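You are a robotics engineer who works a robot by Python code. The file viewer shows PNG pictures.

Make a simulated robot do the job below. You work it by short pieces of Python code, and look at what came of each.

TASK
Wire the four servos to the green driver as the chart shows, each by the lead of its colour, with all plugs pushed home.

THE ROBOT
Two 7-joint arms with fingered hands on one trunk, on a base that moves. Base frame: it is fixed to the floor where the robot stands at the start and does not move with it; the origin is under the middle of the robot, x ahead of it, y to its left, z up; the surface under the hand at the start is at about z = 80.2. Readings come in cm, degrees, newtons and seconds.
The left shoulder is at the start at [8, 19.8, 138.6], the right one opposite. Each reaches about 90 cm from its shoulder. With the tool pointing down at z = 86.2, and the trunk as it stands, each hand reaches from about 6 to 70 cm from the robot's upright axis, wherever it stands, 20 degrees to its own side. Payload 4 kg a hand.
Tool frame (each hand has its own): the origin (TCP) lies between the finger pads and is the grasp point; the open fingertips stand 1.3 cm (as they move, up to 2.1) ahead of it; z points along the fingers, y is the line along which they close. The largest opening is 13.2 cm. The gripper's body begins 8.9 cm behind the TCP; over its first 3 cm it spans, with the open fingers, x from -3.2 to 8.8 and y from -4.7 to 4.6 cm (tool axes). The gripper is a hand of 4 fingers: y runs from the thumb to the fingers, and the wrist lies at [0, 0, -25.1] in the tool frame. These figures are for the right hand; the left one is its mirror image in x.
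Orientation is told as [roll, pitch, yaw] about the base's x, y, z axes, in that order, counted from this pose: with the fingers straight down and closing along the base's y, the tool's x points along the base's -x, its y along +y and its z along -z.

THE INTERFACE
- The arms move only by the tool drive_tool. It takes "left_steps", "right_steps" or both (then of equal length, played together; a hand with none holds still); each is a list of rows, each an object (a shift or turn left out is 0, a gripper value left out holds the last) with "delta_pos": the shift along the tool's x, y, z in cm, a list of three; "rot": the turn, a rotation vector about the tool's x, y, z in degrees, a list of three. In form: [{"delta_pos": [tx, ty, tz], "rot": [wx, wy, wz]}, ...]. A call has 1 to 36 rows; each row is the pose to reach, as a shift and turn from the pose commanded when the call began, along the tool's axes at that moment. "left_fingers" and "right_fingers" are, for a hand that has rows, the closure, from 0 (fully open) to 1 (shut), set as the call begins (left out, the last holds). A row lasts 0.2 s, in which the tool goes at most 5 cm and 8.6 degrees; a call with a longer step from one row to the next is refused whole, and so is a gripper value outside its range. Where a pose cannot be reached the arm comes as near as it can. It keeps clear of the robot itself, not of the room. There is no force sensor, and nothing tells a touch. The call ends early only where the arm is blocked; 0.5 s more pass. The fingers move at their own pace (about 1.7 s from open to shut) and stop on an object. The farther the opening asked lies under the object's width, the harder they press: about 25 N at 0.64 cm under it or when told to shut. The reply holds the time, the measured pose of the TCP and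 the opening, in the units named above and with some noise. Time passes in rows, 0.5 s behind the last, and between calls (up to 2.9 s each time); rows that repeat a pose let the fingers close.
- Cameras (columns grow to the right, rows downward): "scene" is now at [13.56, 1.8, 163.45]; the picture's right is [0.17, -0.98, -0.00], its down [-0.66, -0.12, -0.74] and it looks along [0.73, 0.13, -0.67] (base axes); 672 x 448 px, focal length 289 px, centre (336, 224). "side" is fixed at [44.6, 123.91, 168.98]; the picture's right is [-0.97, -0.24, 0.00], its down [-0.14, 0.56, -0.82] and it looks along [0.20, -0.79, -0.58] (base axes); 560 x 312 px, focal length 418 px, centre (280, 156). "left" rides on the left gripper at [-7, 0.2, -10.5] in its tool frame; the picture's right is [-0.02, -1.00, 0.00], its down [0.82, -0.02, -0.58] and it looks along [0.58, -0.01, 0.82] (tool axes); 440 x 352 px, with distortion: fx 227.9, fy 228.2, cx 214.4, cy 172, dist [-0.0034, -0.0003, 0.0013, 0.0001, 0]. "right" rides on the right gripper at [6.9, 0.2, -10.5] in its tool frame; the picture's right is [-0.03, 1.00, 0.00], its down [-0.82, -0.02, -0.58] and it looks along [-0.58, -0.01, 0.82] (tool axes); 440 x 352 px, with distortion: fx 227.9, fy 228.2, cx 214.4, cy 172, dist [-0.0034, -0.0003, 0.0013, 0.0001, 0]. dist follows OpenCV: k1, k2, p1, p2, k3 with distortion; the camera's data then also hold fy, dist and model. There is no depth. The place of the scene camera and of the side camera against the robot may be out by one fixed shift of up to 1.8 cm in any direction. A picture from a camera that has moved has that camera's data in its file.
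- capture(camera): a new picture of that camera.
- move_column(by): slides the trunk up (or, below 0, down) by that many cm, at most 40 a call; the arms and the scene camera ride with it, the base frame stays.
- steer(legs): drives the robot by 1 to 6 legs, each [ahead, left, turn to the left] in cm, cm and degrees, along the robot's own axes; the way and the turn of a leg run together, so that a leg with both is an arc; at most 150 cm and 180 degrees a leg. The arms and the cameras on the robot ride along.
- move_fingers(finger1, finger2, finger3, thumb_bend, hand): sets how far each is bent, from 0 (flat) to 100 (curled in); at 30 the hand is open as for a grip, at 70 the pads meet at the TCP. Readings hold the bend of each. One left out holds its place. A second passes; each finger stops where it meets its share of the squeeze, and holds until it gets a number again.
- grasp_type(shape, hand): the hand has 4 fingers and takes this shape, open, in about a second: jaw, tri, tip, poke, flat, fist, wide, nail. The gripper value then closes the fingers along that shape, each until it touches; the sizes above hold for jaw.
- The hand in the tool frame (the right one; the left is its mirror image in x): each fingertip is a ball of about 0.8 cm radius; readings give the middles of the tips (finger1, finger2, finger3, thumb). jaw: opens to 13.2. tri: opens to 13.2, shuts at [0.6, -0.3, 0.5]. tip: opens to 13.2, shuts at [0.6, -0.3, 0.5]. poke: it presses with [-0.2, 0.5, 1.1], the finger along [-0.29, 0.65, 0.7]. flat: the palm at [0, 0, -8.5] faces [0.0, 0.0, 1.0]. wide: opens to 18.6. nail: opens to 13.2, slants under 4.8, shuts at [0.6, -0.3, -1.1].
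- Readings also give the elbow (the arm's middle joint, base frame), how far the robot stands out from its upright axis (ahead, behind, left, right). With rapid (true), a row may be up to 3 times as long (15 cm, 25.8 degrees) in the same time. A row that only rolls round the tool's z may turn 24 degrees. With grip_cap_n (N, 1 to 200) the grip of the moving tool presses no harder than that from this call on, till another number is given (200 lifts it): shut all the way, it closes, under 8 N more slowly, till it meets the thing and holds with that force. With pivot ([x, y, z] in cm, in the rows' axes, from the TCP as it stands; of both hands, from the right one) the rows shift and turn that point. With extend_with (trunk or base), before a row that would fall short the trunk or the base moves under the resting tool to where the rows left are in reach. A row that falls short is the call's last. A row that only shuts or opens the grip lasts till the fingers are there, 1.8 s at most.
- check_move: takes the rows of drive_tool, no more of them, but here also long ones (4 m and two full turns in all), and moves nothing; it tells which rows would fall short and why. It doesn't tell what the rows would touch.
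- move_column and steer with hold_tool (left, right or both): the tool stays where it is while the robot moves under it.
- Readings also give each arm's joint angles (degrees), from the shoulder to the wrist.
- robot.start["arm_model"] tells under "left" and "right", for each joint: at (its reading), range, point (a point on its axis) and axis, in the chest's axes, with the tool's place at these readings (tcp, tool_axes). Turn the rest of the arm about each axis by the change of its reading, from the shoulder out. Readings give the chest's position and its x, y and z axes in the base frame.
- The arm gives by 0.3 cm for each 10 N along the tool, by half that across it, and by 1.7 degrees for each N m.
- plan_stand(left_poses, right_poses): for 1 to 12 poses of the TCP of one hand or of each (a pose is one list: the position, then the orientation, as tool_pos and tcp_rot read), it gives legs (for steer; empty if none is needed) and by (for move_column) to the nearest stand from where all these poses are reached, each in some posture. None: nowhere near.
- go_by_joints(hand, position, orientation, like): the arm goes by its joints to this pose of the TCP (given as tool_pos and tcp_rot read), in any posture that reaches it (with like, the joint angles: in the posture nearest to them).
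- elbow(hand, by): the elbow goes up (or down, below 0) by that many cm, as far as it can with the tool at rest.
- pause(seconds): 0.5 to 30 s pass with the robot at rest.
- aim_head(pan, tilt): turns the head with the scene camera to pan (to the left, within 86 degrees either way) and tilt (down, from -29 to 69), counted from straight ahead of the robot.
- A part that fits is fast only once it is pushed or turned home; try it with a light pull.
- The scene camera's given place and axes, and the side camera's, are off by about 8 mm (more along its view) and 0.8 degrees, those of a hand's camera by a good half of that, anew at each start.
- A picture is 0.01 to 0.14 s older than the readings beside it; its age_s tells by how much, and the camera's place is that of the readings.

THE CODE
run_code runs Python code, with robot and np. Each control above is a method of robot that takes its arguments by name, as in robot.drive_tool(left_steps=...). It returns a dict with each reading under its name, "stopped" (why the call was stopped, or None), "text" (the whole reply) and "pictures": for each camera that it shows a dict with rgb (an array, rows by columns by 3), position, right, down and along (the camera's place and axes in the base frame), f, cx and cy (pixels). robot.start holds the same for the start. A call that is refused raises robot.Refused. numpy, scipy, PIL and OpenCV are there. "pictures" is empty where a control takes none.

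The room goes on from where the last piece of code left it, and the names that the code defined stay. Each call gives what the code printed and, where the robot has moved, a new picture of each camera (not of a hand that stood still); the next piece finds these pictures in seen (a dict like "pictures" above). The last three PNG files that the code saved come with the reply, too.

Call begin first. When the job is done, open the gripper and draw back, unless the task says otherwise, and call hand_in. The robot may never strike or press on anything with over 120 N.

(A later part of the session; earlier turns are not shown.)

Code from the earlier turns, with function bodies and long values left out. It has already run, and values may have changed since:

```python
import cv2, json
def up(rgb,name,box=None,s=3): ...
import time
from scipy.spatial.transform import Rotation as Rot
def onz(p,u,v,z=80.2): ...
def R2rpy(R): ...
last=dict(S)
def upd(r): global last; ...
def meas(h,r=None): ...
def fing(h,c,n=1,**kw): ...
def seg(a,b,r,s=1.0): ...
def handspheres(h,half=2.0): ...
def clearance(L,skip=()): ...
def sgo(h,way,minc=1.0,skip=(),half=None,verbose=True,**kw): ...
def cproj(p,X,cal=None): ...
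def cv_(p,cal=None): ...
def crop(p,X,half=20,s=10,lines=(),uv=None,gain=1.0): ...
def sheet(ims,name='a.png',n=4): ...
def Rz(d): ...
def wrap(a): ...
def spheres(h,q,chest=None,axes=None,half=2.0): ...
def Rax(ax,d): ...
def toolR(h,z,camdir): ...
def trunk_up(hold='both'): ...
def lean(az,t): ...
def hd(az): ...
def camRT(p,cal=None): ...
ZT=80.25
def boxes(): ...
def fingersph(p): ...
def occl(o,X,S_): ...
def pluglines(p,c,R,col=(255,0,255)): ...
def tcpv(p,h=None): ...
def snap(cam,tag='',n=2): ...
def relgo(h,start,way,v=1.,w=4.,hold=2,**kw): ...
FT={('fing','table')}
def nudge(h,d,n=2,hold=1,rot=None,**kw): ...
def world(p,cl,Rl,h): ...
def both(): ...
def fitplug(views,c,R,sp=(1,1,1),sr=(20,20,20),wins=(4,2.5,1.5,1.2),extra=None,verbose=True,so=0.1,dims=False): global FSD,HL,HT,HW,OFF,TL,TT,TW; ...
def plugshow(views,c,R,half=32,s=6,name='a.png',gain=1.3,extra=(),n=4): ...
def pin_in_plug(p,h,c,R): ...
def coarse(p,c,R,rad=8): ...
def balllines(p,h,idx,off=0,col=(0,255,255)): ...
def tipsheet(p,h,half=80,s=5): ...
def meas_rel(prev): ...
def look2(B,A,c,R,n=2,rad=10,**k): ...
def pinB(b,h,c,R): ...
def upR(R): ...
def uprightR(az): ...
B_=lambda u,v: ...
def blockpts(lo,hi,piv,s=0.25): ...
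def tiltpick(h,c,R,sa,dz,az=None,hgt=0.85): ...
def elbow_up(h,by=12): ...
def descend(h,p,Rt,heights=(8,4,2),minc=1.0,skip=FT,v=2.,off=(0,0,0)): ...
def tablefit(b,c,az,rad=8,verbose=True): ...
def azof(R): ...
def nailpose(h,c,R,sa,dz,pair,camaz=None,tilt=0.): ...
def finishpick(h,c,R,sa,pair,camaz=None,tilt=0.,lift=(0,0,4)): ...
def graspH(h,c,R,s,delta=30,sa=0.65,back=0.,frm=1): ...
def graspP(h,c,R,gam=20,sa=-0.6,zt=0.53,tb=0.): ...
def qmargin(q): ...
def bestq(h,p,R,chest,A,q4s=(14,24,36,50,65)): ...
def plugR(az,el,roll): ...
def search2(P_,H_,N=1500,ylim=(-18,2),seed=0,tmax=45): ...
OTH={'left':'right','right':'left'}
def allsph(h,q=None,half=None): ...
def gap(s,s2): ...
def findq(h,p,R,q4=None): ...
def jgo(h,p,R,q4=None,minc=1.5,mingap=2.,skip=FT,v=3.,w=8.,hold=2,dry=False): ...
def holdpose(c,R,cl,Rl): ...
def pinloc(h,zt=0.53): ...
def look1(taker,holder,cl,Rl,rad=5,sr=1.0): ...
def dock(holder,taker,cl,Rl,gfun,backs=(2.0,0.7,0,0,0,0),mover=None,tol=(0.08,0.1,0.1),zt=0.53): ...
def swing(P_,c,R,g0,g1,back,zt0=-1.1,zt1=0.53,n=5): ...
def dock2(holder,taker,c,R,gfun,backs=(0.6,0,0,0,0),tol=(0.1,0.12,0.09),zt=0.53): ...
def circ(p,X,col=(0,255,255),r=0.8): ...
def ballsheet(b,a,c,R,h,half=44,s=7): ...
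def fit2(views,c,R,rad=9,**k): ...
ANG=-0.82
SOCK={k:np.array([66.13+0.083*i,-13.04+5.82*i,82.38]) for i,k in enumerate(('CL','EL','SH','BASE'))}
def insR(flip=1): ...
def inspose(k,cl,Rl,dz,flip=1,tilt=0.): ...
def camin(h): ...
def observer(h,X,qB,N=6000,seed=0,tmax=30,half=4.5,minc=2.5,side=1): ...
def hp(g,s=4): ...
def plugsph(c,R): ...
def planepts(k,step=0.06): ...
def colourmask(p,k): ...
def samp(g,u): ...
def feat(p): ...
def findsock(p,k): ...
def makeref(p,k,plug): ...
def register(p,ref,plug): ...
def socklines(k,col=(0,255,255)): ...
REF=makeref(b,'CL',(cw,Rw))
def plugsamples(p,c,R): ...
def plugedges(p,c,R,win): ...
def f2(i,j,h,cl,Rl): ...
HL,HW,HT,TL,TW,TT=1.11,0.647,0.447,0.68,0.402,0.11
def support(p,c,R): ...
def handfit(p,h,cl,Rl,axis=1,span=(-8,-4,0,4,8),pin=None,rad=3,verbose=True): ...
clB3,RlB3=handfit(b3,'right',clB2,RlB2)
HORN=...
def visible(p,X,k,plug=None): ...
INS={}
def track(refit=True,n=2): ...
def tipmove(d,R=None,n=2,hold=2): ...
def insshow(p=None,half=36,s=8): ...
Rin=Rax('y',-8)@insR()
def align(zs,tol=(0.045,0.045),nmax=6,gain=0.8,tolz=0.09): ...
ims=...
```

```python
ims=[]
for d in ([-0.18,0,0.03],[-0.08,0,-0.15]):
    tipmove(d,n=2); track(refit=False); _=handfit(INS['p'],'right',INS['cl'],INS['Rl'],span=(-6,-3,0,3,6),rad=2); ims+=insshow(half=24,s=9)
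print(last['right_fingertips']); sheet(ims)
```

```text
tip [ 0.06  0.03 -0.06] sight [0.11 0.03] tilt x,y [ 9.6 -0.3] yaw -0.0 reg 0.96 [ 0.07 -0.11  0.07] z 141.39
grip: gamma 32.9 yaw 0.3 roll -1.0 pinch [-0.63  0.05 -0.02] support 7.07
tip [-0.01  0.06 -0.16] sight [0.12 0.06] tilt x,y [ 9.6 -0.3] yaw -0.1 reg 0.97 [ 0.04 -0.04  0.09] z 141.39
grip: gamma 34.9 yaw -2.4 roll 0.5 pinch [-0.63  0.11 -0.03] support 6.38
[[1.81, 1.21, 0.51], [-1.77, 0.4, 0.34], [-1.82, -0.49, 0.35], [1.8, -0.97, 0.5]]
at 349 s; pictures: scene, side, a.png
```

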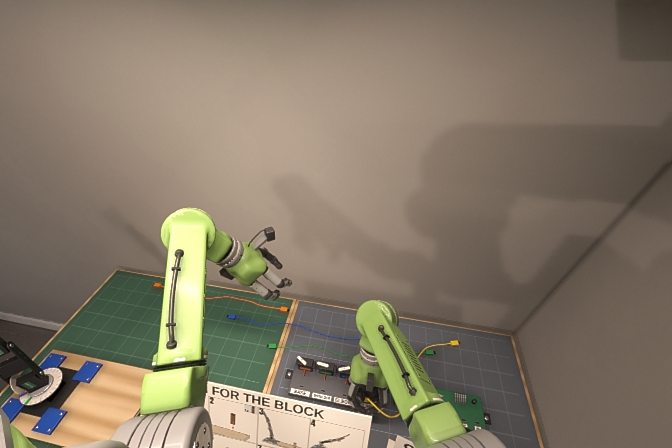

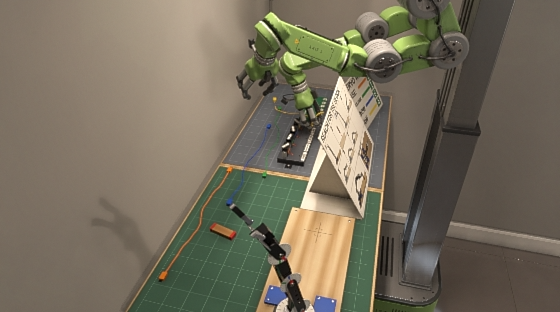

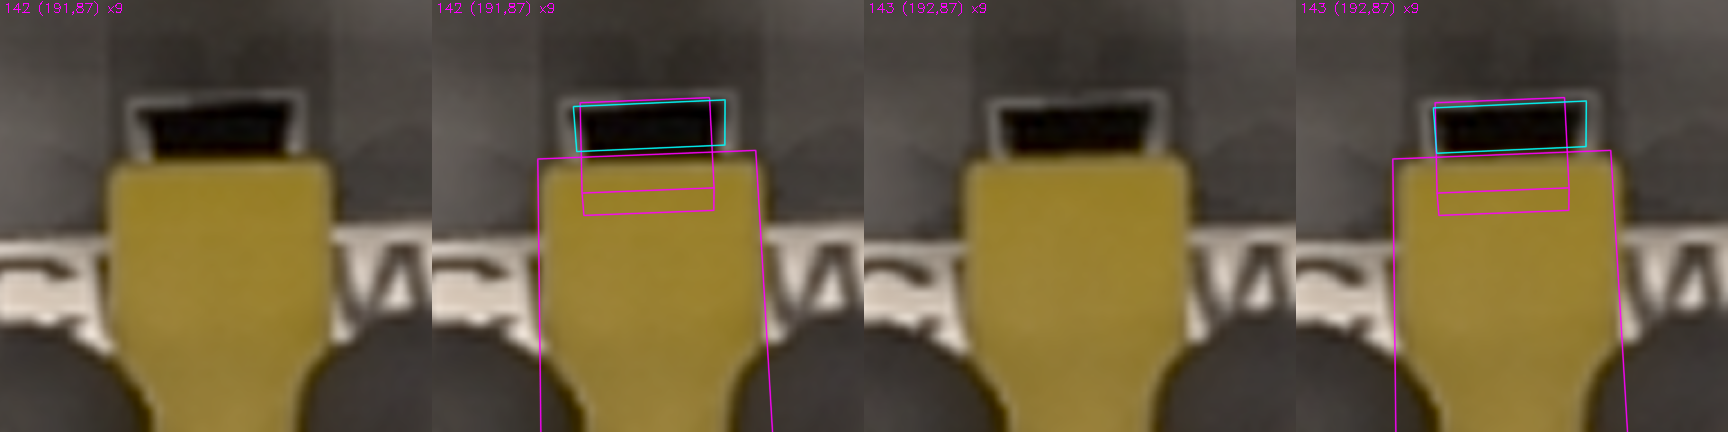

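```python
ims=[]
for d,R_ in (([0,-0.03,-0.18],Rax('y',-5)@insR()),([0,0,-0.2],insR())):
    tipmove(d,R_,n=3); track(refit=False); _=handfit(INS['p'],'right',INS['cl'],INS['Rl'],span=(-6,-3,0,3,6),rad=2); ims+=insshow(half=24,s=9)
print(last['right_fingertips']); sheet(ims); both()
```

```text
tip [ 0.07  0.04 -0.31] sight [0.39 0.04] tilt x,y [4.9 0.1] yaw -0.1 reg 0.94 [ 0.05 -0.12 -0.08] z 141.22
grip: gamma 32.5 yaw -2.1 roll 0.9 pinch [-0.61  0.08 -0.01] support 6.85
tip [-0.02  0.01 -0.62] sight [0.73 0.  ] tilt x,y [0.1 0. ] yaw -0.2 reg 0.83 [-0.01 -0.02 -0.02] z 140.82
grip: gamma 34.0 yaw -1.2 roll -0.1 pinch [-0.63  0.06 -0.02] support 3.72
[[1.81, 1.21, 0.51], [-1.77, 0.4, 0.34], [-1.82, -0.49, 0.35], [1.8, -0.97, 0.5]]
left [  18.  -32.   96.   49.   73. -126.   75.] z 140.82 fing-wall 9.1, cam-wall 11.3, upper-chart 11.3
right [ -22.    3.   59.   10.   58. -130.  159.] z 140.82 fing-servo 0.9, cam-servo 4.5, body-servo 4.8
at 352 s; pictures: scene, right, side, a.png
```

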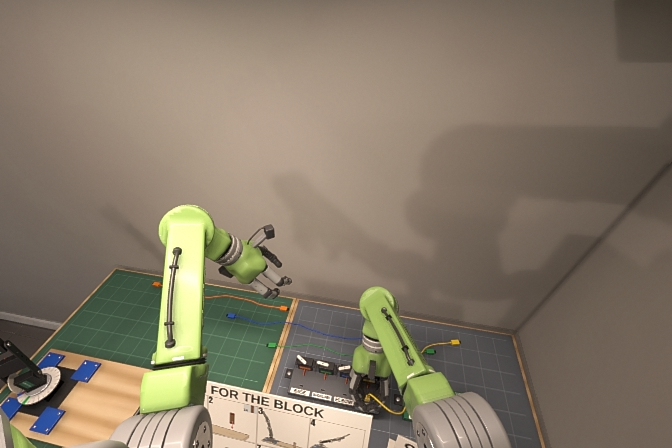

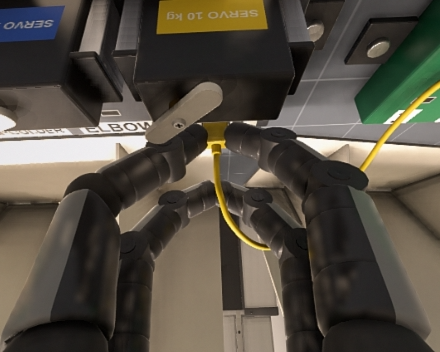

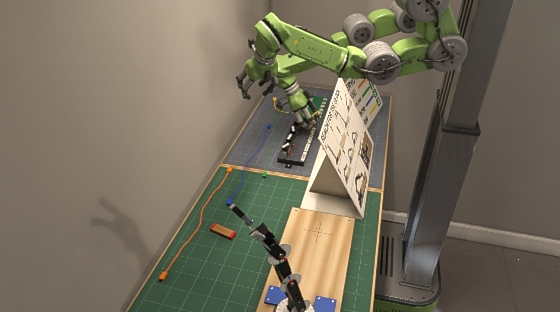

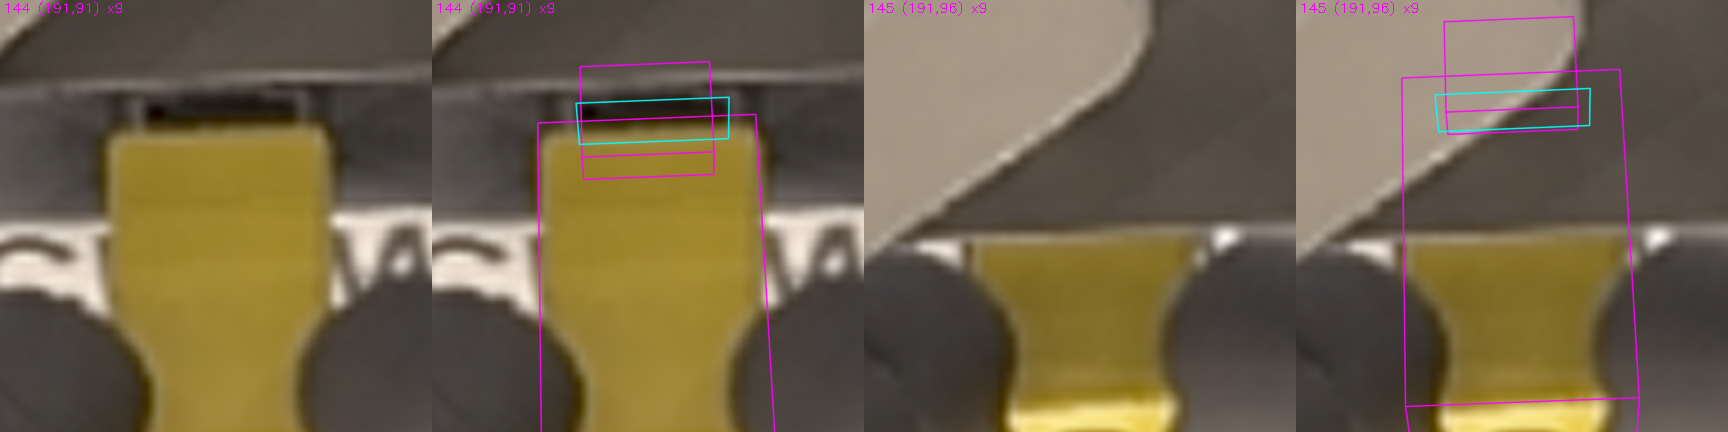

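```python
for i in range(3):
    nudge('right',[0,0,-0.2],n=2,hold=2); track(refit=False); print('  tool z',last['right_tool_pos'],last['right_fingertips'][0],last['right_fingertips'][3])
sheet(insshow(half=30,s=9))
```

```text
tip [ 0.04  0.03 -0.69] sight [0.87 0.03] tilt x,y [ 0.4 -0.1] yaw -0.1 reg 0.82 [ 0.06  0.01 -0.02] z 141.0
  tool z [64.81, -12.7, 85.6] [1.81, 1.21, 0.51] [1.87, -0.96, 0.39]
few points 0
tip [ 0.12  0.17 -0.79] sight [1.06 0.17] tilt x,y [ 0.4 -0.1] yaw -0.2 reg 0.00 [0. 0. 0.] z 141.0
  tool z [64.92, -12.71, 85.48] [1.81, 1.21, 0.51] [1.87, -0.96, 0.39]
few points 0
tip [ 0.16  0.16 -0.84] sight [1.17 0.16] tilt x,y [ 0.4 -0.1] yaw -0.2 reg 0.00 [0. 0. 0.] z 141.0
  tool z [64.99, -12.86, 85.43] [1.81, 1.21, 0.51] [1.87, -0.96, 0.39]
at 354 s; pictures: scene, side, a.png
```

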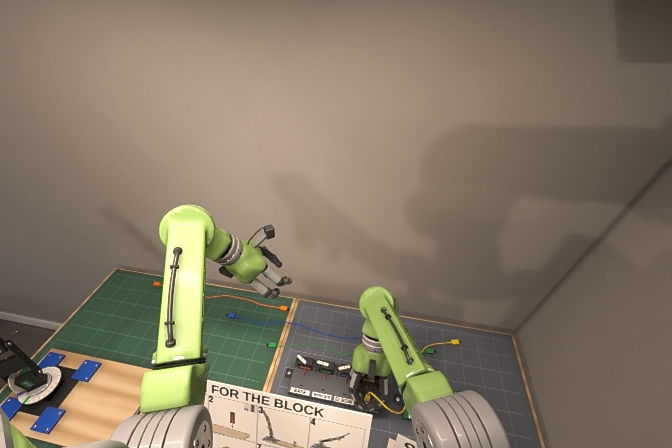

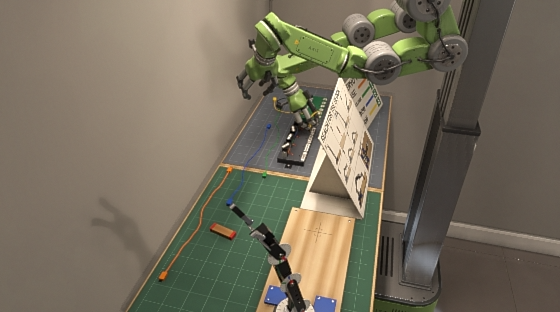

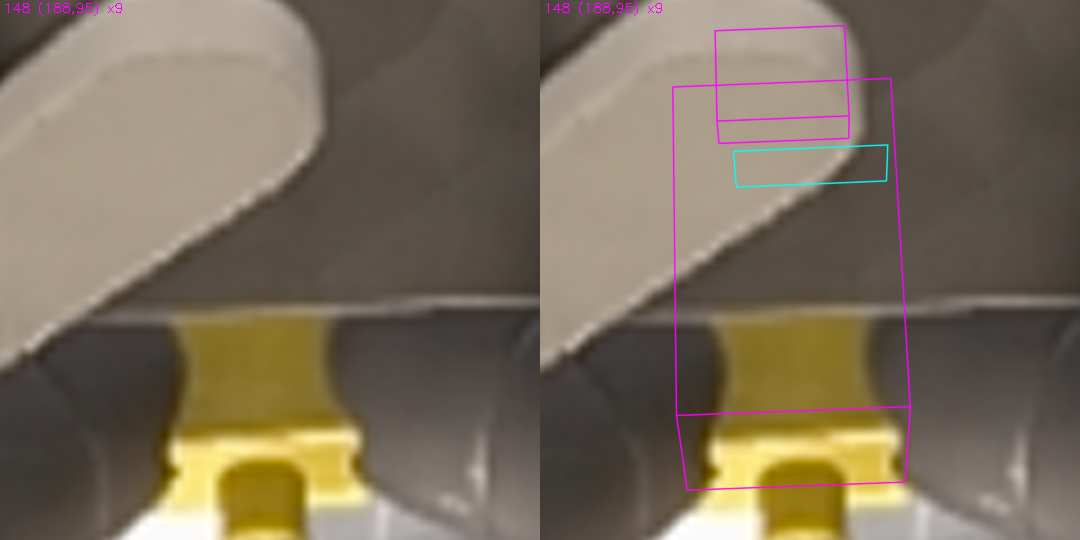

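```python
def shiftof(p0,p1,box):
    x0,y0,x1,y1=box; g0=p0['rgb'].mean(2)[y0:y1,x0:x1].astype(np.float32); g1=p1['rgb'].mean(2)[y0:y1,x0:x1].astype(np.float32)
    W=np.eye(2,3,dtype=np.float32)
    try: _,W=cv2.findTransformECC(g0,g1,W,cv2.MOTION_TRANSLATION,(3,60,1e-5),None,1)
    except Exception as e: return None
    return W[:,2]
p0=snap('right'); cum=0
for dz in (-0.3,0.3,0.3,0.2,0.15,0.15,0.15):
    nudge('right',[0,0,dz],n=2,hold=2); cum+=dz; p1=snap('right')
    print('cmd %.2f'%cum,'z',last['right_tool_pos'][2],round(tcpv(p1)[0][2],2),'servo shift',shiftof(p0,p1,(140,60,290,135)),'plug shift',shiftof(p0,p1,(207,138,226,160)))
```

```text
cmd -0.30 z 85.12 85.02 servo shift [ 2.06 11.7 ] plug shift [0.86 6.64]
cmd 0.00 z 85.11 85.25 servo shift [ 1.43 10.15] plug shift [0.55 5.24]
cmd 0.30 z 85.19 85.35 servo shift [1.4 5.2] plug shift [0.36 3.97]
cmd 0.50 z 85.26 85.4 servo shift [0.7 2.4] plug shift [-0.08  3.7 ]
cmd 0.65 z 85.31 85.36 servo shift [-1.16 -0.05] plug shift [-0.4   3.37]
cmd 0.80 z 85.53 85.51 servo shift [-3.64 -5.82] plug shift [-0.7   3.27]
cmd 0.95 z 85.58 85.56 servo shift [-2.29 -9.99] plug shift [-0.82  3.11]
at 361 s; pictures: scene, right, side
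```

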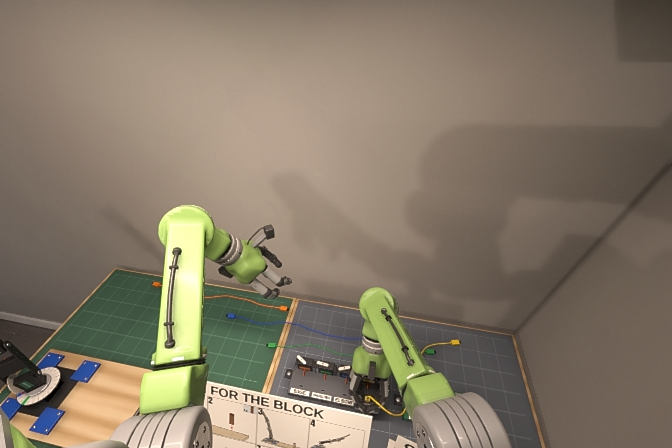

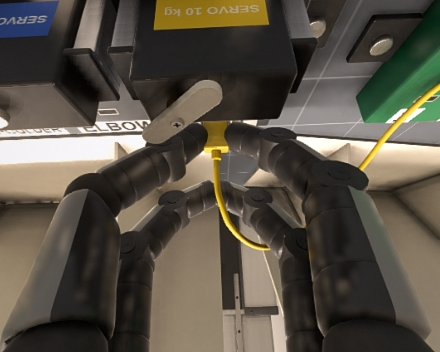

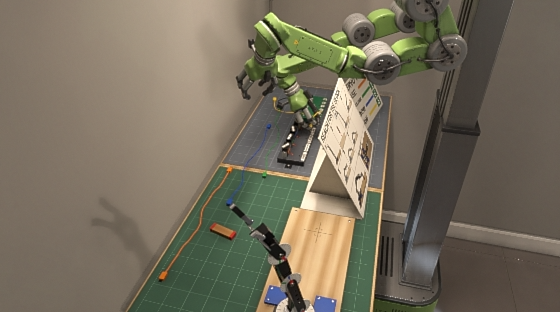

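```python
pr=snap('right'); acc=np.zeros(2)
for i in range(10):
    nudge('right',[0,0,-0.1],n=1,hold=2); cum-=0.1; p1=snap('right'); s=shiftof(pr,p1,(140,60,290,135)); acc+=s; pr=p1
    print('cmd %.2f'%cum,'z',last['right_tool_pos'][2],round(tcpv(p1)[0][2],2),'servo',acc,'far',shiftof(p0,p1,(330,20,435,130)),'plug',shiftof(p0,p1,(207,138,226,160)),last['right_fingertips'][0],last['right_fingertips'][3])
```

```text
cmd 0.85 z 85.47 85.58 servo [ 0.09 -0.06] far [ 3.42 -5.81] plug [-0.83  3.15] [1.81, 1.21, 0.51] [1.88, -1.0, 0.37]
cmd 0.75 z 85.44 85.55 servo [-0.37  0.49] far [ 2.98 -5.18] plug [-1.67 -1.41] [1.81, 1.21, 0.51] [1.69, -1.09, 0.33]
cmd 0.65 z 85.58 85.6 servo [-0.53  1.86] far [ 2.04 -3.96] plug [0.09 4.59] [1.81, 1.21, 0.51] [1.69, -1.09, 0.33]
cmd 0.55 z 85.56 85.44 servo [-0.67  2.42] far [ 1.54 -3.33] plug [0.09 4.94] [1.81, 1.21, 0.51] [1.69, -1.09, 0.33]
cmd 0.45 z 85.53 85.41 servo [0.59 3.37] far [ 1.74 -2.81] plug [0.22 5.47] [1.81, 1.21, 0.51] [1.69, -1.09, 0.33]
cmd 0.35 z 85.44 85.47 servo [0.31 4.11] far [ 0.98 -2.16] plug [0.38 5.44] [1.81, 1.21, 0.51] [1.77, -0.98, 0.37]
cmd 0.25 z 85.4 85.44 servo [-0.25  4.33] far [ 0.98 -1.63] plug [0.71 5.91] [1.81, 1.21, 0.51] [1.77, -0.98, 0.37]
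cmd 0.15 z 85.24 85.21 servo [2.89 9.63] far [2.4  0.63] plug [0.62 4.95] [1.81, 1.21, 0.51] [1.88, -1.0, 0.39]
cmd 0.05 z 85.21 85.19 servo [2.24 9.74] far [2.51 0.94] plug [0.75 5.  ] [1.81, 1.21, 0.51] [1.88, -1.0, 0.39]
cmd -0.05 z 85.19 85.27 servo [ 3.39 13.37] far [1.89 3.06] plug [0.64 4.88] [1.81, 1.21, 0.51] [1.88, -1.0, 0.39]
at 369 s; pictures: scene, right, side
```

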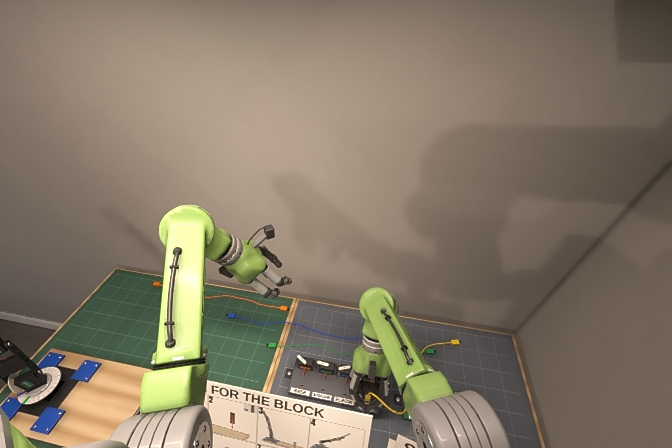

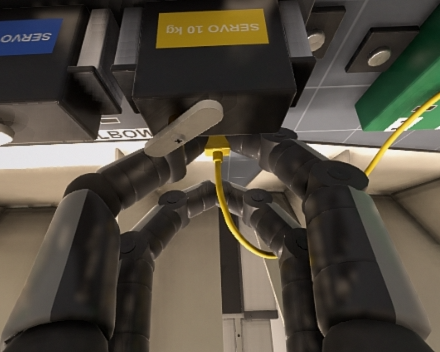

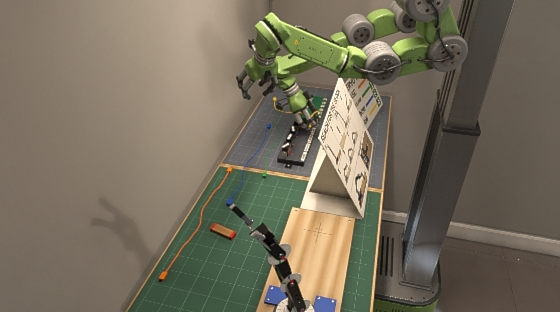

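```python
for dz in (-0.1,-0.1,0.25,0.2):
    nudge('right',[0,0,dz],n=1,hold=2); cum+=dz; p1=snap('right'); s=shiftof(pr,p1,(140,60,290,135)); acc+=s; pr=p1
    print('cmd %.2f'%cum,'z',last['right_tool_pos'][2],round(tcpv(p1)[0][2],2),'servo',acc,'far',shiftof(p0,p1,(330,20,435,130)),'plug',shiftof(p0,p1,(207,138,226,160)))
fing('right',0.75); upd(robot.pause(seconds=0.5))
pt,Rt=meas('right'); R2=toolR('right',lean(0,15),hd(0))
sgo('right',[(pt+[0.2,0,2.5],Rt),(pt+[0.5,0,5.5],R2)],v=0.8,w=4,skip=FT,minc=0.3,hold=2)
b=snap('right','',3); up(b['rgb'],'a.png',None,2.5)
```

```text
cmd -0.15 z 85.16 85.24 servo [ 4.58 14.11] far [2.52 3.2 ] plug [0.57 5.04]
cmd -0.25 z 85.02 85.06 servo [ 4.79 15.44] far [2.29 4.42] plug [0.45 5.3 ]
cmd 0.00 z 85.22 85.18 servo [ 5.29 14.22] far [3.21 3.74] plug [0.32 4.52]
cmd 0.20 z 85.31 85.3 servo [ 4.45 11.5 ] far [4.25 1.72] plug [0.41 4.23]
right [ 65.25 -12.71  90.7 ] [  0.3 -15.2 179.8] q [ -26.  -26.   86.   25.   50. -124.  160.] pred [ -26.  -26.   85.   28.   51. -126.  160.] z 140.8 | fing-servo 3.4, fore-chart 5.9, body-chart 6.9
at 376 s; pictures: scene, right, side, a.png
```

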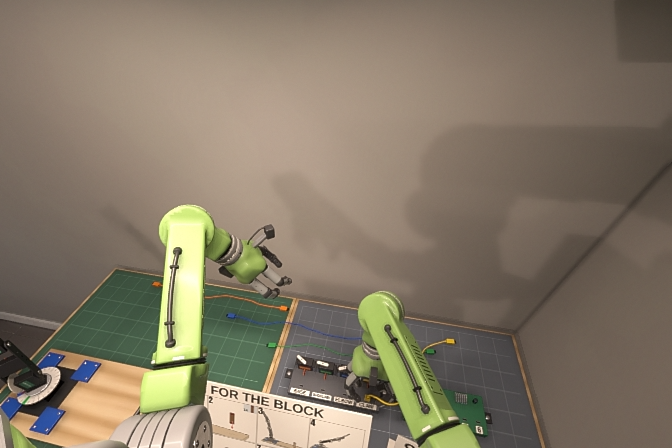

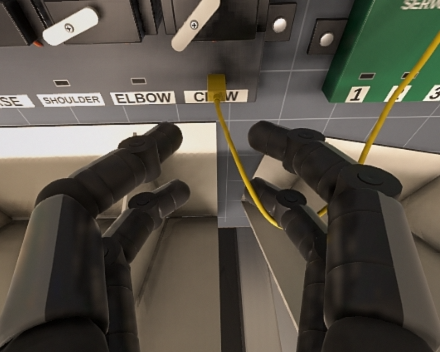

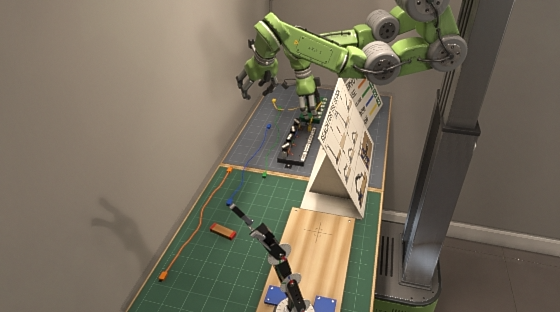

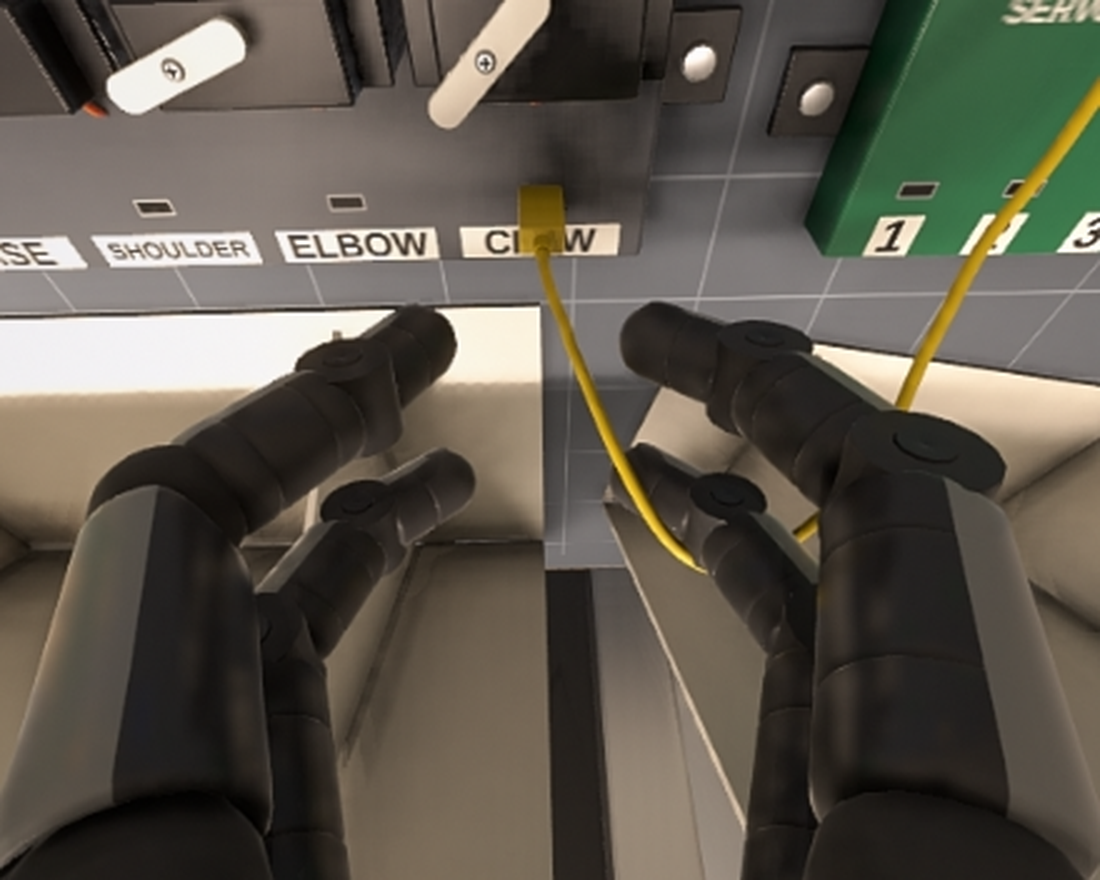

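```python
def seated(p,k,ref,verbose=True):
    c=SOCK[k]+[0,0,HL]; R=insR(); d,q=register(p,ref,(c,R))
    best=None
    for dz in (0,0.12,0.25):
        cc,RR=fitplug([p],c+[0,0,dz],R,sp=(.4,.06,.015),sr=(2,2,2),wins=(1.5,1.2),verbose=False); s=support(p,cc,RR)
        if best is None or s>best[0]: best=(s,cc,RR)
    s,cc,RR=best; print(k,'reg %.2f'%q,'gap %.2f'%(cc[2]-c[2]),'offset',(cc-c)[:2],'axis',RR[:,0],'support %.1f'%s)
    return [crop(p,c,24,9,gain=1.5),crop(p,c,24,9,[pluglines(p,c,R,(0,255,255))],gain=1.5)]
ims=seated(b,'CL',REF)
fing('right',0.0); upd(robot.pause(seconds=0.5)); b=snap('right','',3); ims+=seated(b,'CL',REF); sheet(ims)
```

```text
CL reg 0.97 gap 0.17 offset [ 0.01 -0.01] axis [ 0.02  0.01 -1.  ] support 5.9
CL reg 0.97 gap 0.21 offset [ 0.01 -0.02] axis [ 0.03  0.01 -1.  ] support 5.9
at 379 s; pictures: scene, right, side, a.png
```

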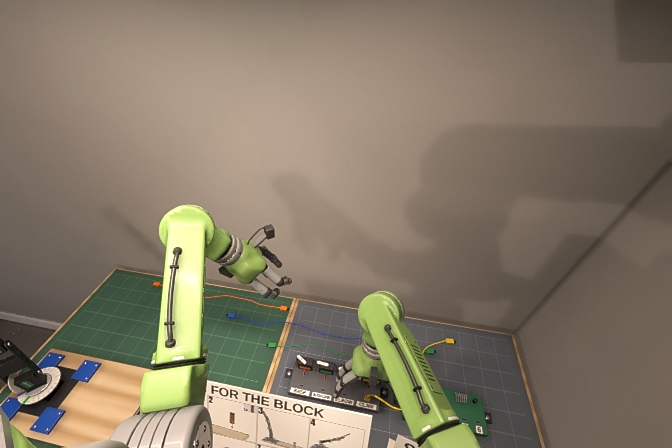

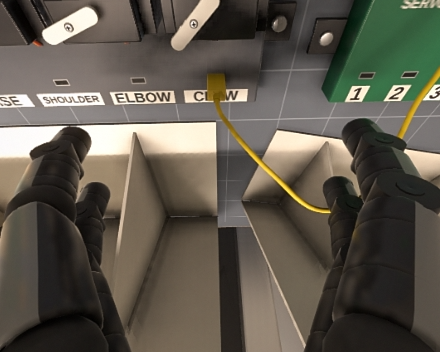

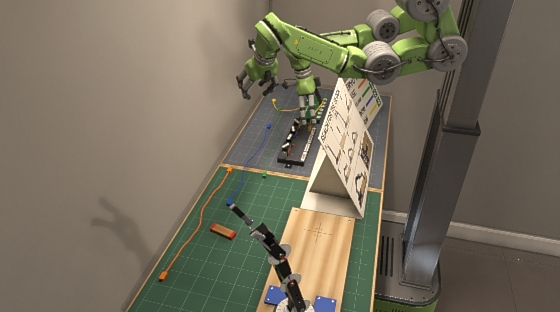

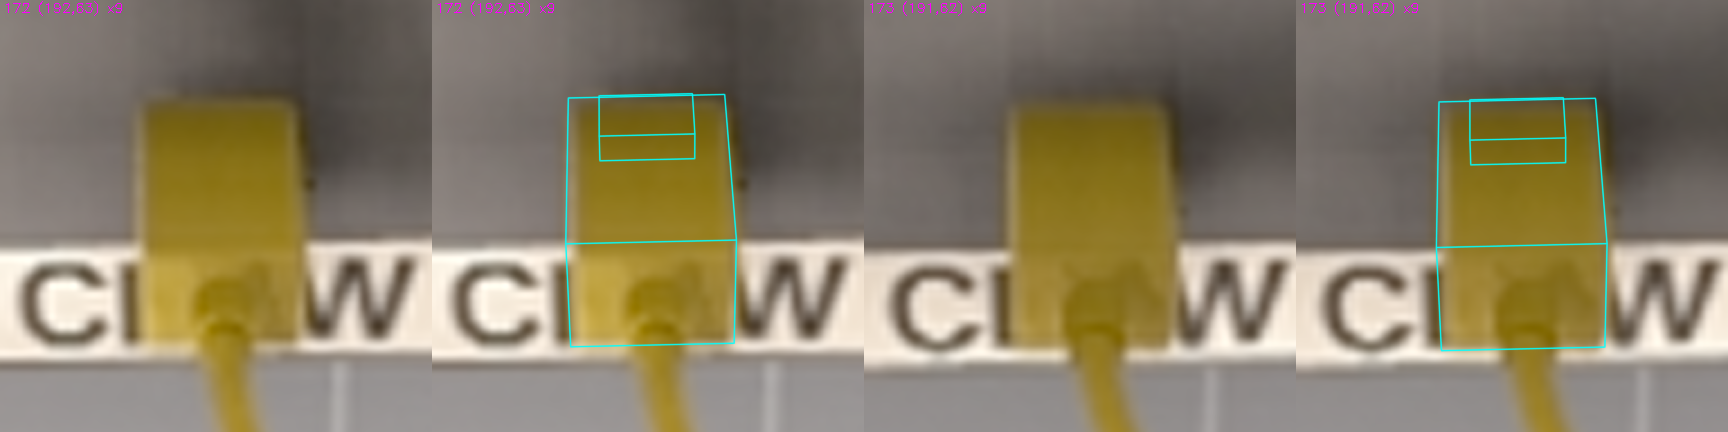

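```python
def viewpose(h,X,az,el,d,uv=(0,-0.2),roll=0):
    "tool pose with the camera at (az,el,d) from X, X at image direction uv; roll 0 = fingers below"
    o=np.array(X)+d*(np.cos(np.radians(el))*hd(az)+[0,0,np.sin(np.radians(el))]); v=(np.array(X)-o)/d
    r=np.cross(v,[0,0,1.]); r/=np.linalg.norm(r); Rv=np.stack([r,np.cross(v,r),v],1)@Rax('z',roll); u=np.array([*uv,1.]); u/=np.linalg.norm(u)
    Rw=Rv@Rot.align_vectors([[0,0,1.]],[u])[0].as_matrix(); tc,Rc=camin(h); Rt=Rw@Rc.T; return o-Rt@tc,Rt
def findview(h,X,azs,els,ds,N=3000,half=8.2,minc=2.0,seed=0,tmax=20,free=()):
    rg=np.random.default_rng(seed); ch=np.array(last['chest position'],float); ch[2]=141.0; A=np.array(last['chest axes']).T; tc,Rc=camin(h); HS=handspheres(h,half); own=np.vstack([HS['fing'],HS['body']]); so=allsph(OTH[h]); out=[]; t0=time.time()
    for i in range(N):
        if time.time()-t0>tmax: break
        az,el,d=rg.uniform(*azs),rg.uniform(*els),rg.uniform(*ds); p,Rt=viewpose(h,X,az,el,d,(rg.uniform(-.4,.4),rg.uniform(-.6,.45)),rg.uniform(-180,180))
        if Rt[2,2]>0.1 or p[2]<86: continue
        if occl(tc,(Rt.T@(X-p))[None],own+[0,0,0,.4]).any(): continue
        L={k:np.c_[s[:,:3]@Rt.T+p,s[:,3]] for k,s in HS.items()}
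        if min((s[:,2]-s[:,3]).min() for s in L.values())<85.5: continue
        c=clearance(L)[0][0]
        if c<minc: continue
        S_=np.vstack(list(L.values()))
        if any((np.linalg.norm(S_[:,:3]-np.array(f[:3]),axis=1)-S_[:,3]).min()<f[3] for f in free): continue
        bq=bestq(h,p,Rt,ch,A)
        if bq is None or bq[0]<minc: continue
        if gap(np.vstack(list(spheres(h,bq[1],ch,A,half).values())),so)<3: continue
        out.append((d*0.6+el*0.4+0.015*np.abs(bq[1]-last[h+'_joint angles']).sum(),p,Rt,bq[1],round(d),round(az),round(el),round(c,1),round(bq[0],1)))
    out.sort(key=lambda x:x[0]); print(i,len(out))
    for o in out[:3]: print(round(o[0],1),o[1].round(1),R2rpy(o[2]).round(),o[3].round(),'d,az,el',o[4:7],'clear',o[7:])
    return out
pt,Rt=meas('right'); sgo('right',[(pt+[4,-1,3],Rt),(pt+[8,-5,8],toolR('right',lean(0,5),hd(0)))],v=1.5,skip=FT,hold=2)
vw=findview('right',SOCK['CL']+[0,0,.5],(-110,-65),(10,45),(12,26),N=30000,tmax=30)
up(robot.capture(camera='scene')['pictures']['scene']['rgb'],'b.png',(260,270,520,448),4)
```

```text
right [ 73.37 -17.74  98.76] [   0.    -4.8 -179.8] q [ -17.  -24.   94.   28.   47. -128.  153.] pred [ -17.  -23.   92.   29.   48. -130.  154.] z 140.79 | cam-wall 9.7, fing-servo 10.6, upper-chart 12.5
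17570 442
21.9 [ 64.6 -18.4  91.4] [-43. -55. 143.] [  21.  -31.   81.   14.   99. -123.  162.] d,az,el (19, -82, 21) clear (2.3, np.float64(2.6))
23.8 [ 67.2 -14.9  92.4] [-53. -48. 149.] [  15.  -34.   84.   14.   99. -111.  152.] d,az,el (17, -71, 29) clear (4.0, np.float64(2.9))
24.4 [ 64.8 -17.2  92.3] [-40. -50. 130.] [  20.  -50.   92.   24.   93. -108.  160.] d,az,el (19, -89, 28) clear (3.2, np.float64(2.5))
at 381 s; pictures: scene, right, side, b.png
```

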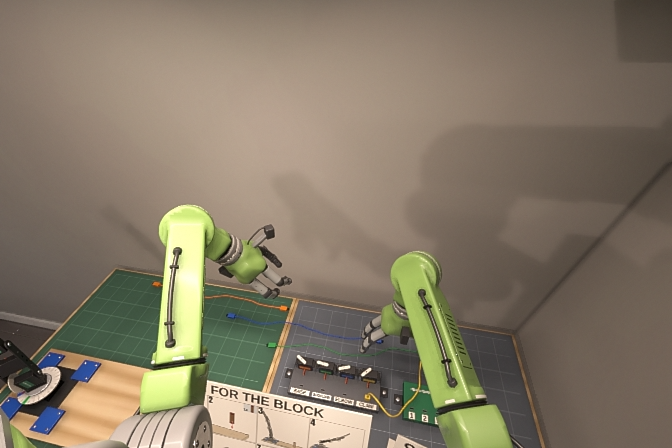

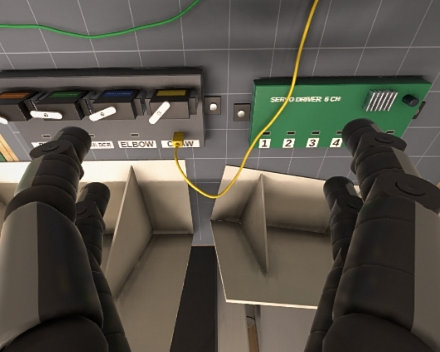

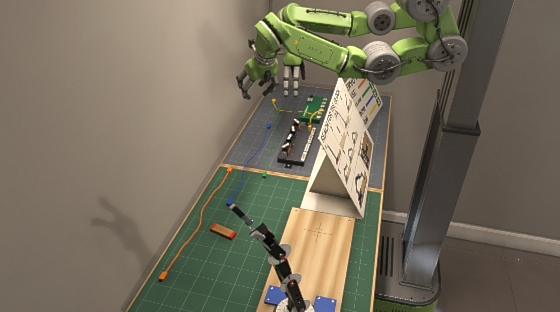

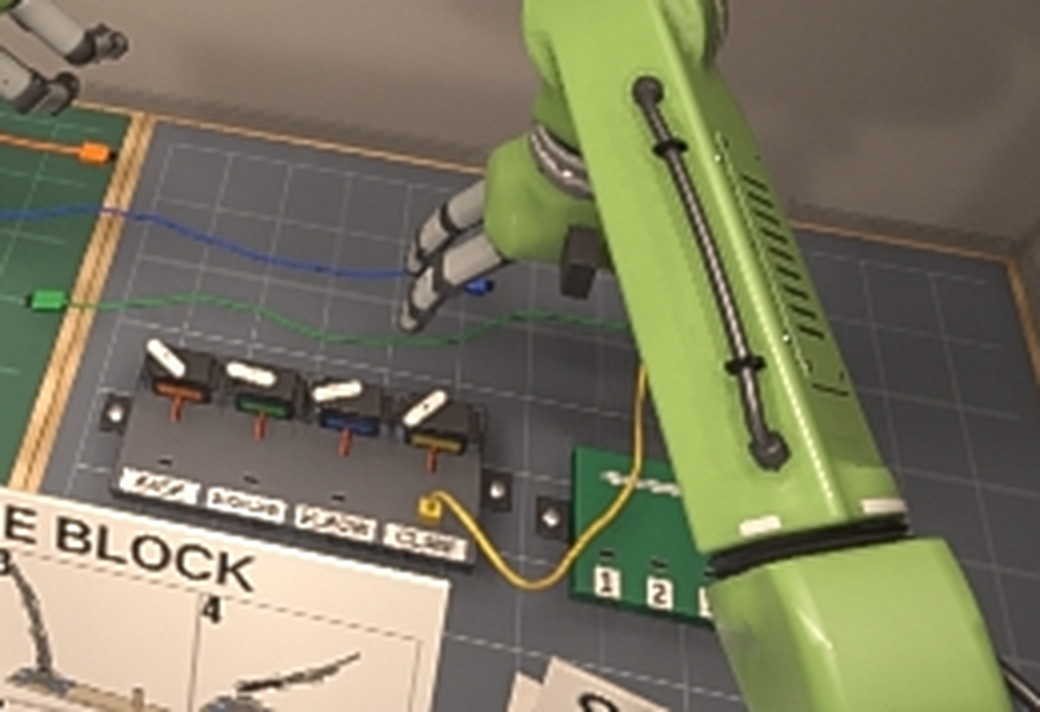

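```python
sgo('right',[([78,-26,104],toolR('right',lean(180,10),hd(20)))],skip=FT)
vw=findview('left',SOCK['CL']+[0,0,.5],(70,120),(10,50),(12,28),N=30000,tmax=35,free=[(64,-17,88,5)])
```

```text
right [ 77.79 -26.22 103.88] [   3.3    9.5 -159.6] q [  -5.  -33.   95.   48.   42. -124.  118.] pred [  -6.  -31.   93.   48.   43. -125.  119.] z 140.86 | cam-wall 8.7, fing-wall 10.6, body-wall 13.3
23216 211
32.1 [70.1 -6.7 93.1] [20. 44. 94.] [   1.  -14.   78.   14.   85. -122. -145.] d,az,el (24, 72, 32) clear (4.9, np.float64(2.1))
32.4 [69.6 -3.2 92.6] [13. 41. 92.] [   5.  -24.   88.   14.   78. -117. -152.] d,az,el (27, 78, 30) clear (4.9, np.float64(2.7))
32.4 [67.2 -2.3 92.2] [ 3. 39. 80.] [   5.  -37.   92.   24.   74. -114. -161.] d,az,el (27, 82, 30) clear (2.7, np.float64(2.0))
at 382 s; pictures: scene, right, side
```

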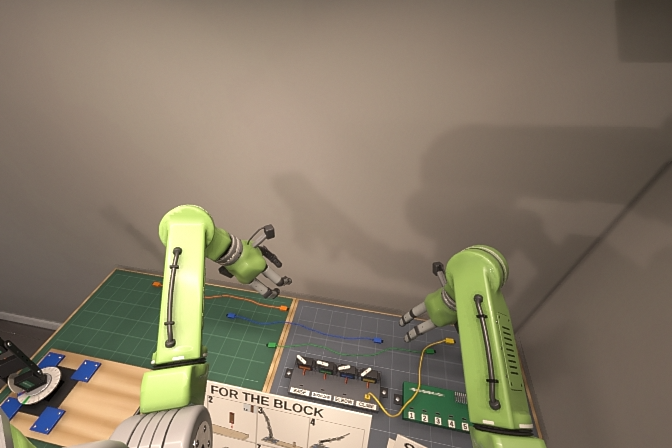

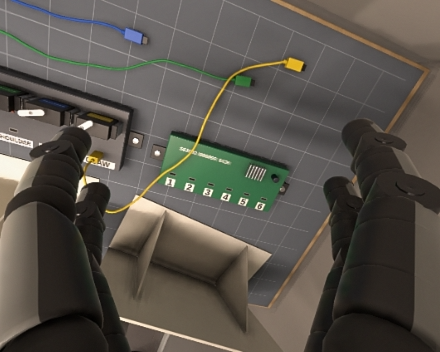

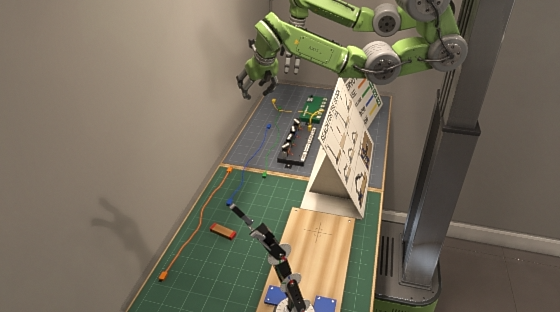

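```python
def findplug(p,u,v,u2,v2,rad=6):
    "housing centre pixel and tongue pixel"
    X=onz(cv_(p),u,v,ZT+.8); X2=onz(cv_(p),u2,v2,ZT+.5); return tablefit(p,X,np.degrees(np.arctan2(*(X2-X)[1::-1])),rad)
b=snap('right','',2); cY,RY=findplug(b,294,64,305,67); plugshow([b],cY,RY,half=24,s=8)
def hover(h,c,R,sa,pair,camaz=None,tilt=0.,heights=(6,1.5),show=True):
    upd(robot.grasp_type(shape='nail',hand=h)); fing(h,0.84)
    p,Rt=nailpose(h,c,R,sa,0,pair,camaz,tilt)
    if jgo(h,p+[-1.5,0,11],Rt) is None: return None
    if not descend(h,p,Rt,heights,minc=0.5): return None
    b=snap(h,'',2); c,R=tablefit(b,c,azof(R)); both()
    if show: plugshow([b],c,R,half=70,s=4,name='b.png')
    return c,R
res=hover('right',cY,RY,-0.68,-1,azof(RY)+180,tilt=3)
```

```text
plug c [ 86.57 -36.36  80.69] axis [0.062, -0.998, -0.029] w [0.997, 0.061, 0.04] n [49] res [0.11] sd [0.03 0.01 0.04 1.84 2.27 0.66] off []
right [ 85.02 -33.86  91.02] err 0.1 q [   6.    7.   52.   32.   40. -113.   27.] plan [   6.    7.   62.   18.   36. -106.   23.] z 140.91 fing-wall 2.6, neck-wall 3.6 | path fing-wall 2.7 gap 25.4
right [ 86.54 -33.8   81.34] [ -0.    3.2 -86.3] q [  6.  26.  31.  13.  27. -83.  13.] pred [  6.  27.  29.  13.  27. -82.  13.] z 141.89 | fing-wall 1.2, neck-wall 2.2, body-wall 2.2
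plug c [ 86.53 -36.37  80.72] axis [0.053, -0.998, -0.02] w [0.998, 0.054, -0.026] n [138] res [0.17] sd [0.03 0.01 0.03 0.94 0.36 0.22] off []
left [  18.  -30.   90.   55.   74. -127.   76.] z 141.89 fing-wall 9.1, upper-chart 11.0, cam-wall 11.3
right [  6.  26.  31.  13.  27. -83.  13.] z 141.89 fing-wall 1.2, neck-wall 2.2, body-wall 2.2
at 393 s; pictures: scene, right, side, a.png, b.png
```

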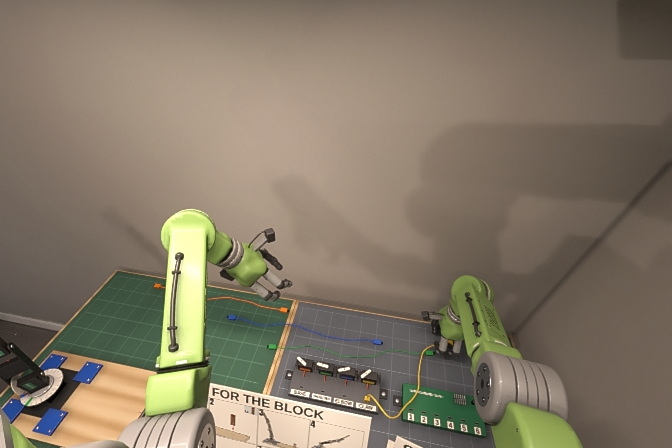

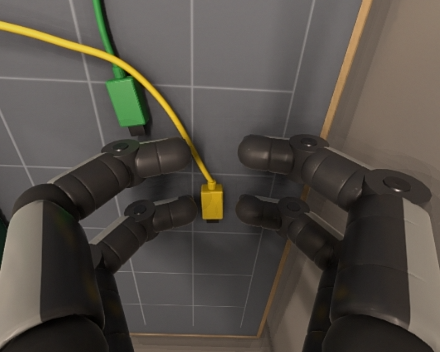

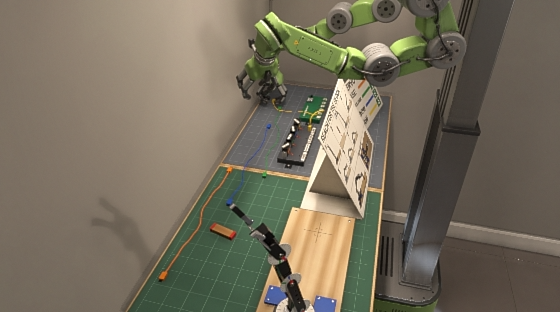

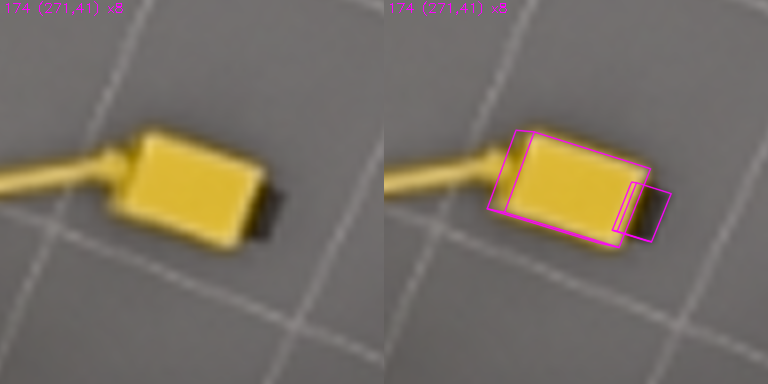

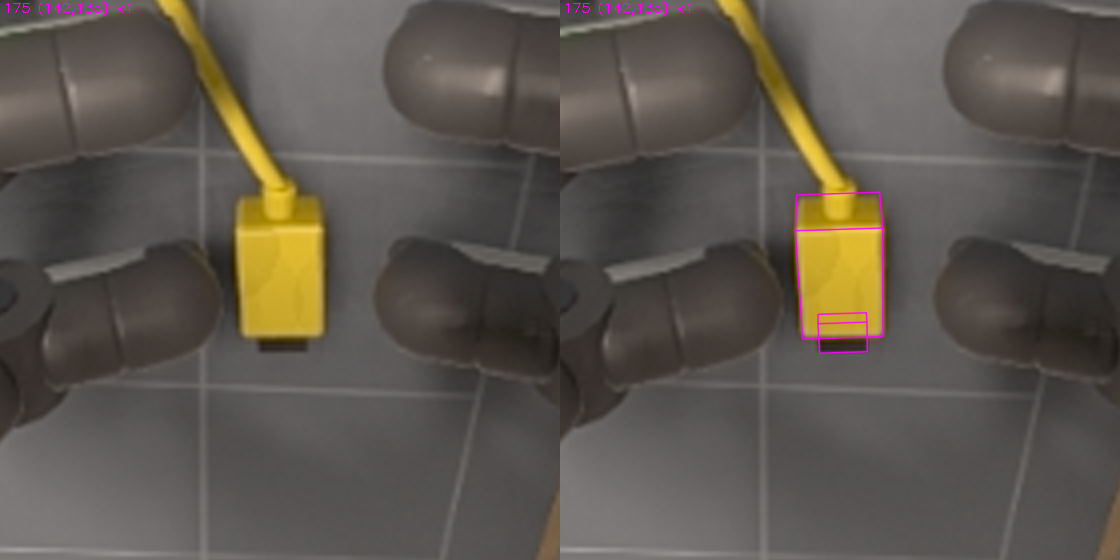

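```python
from PIL import Image
for cam in ['scene','right','side']:
    r=robot.capture(camera=cam); Image.fromarray(r['pictures'][cam]['rgb']).resize((r['pictures'][cam]['rgb'].shape[1]*2,r['pictures'][cam]['rgb'].shape[0]*2),Image.LANCZOS).save(cam+'_now.png')
```

```text
at 393 s; pictures: scene_now.png, right_now.png, side_now.png
```

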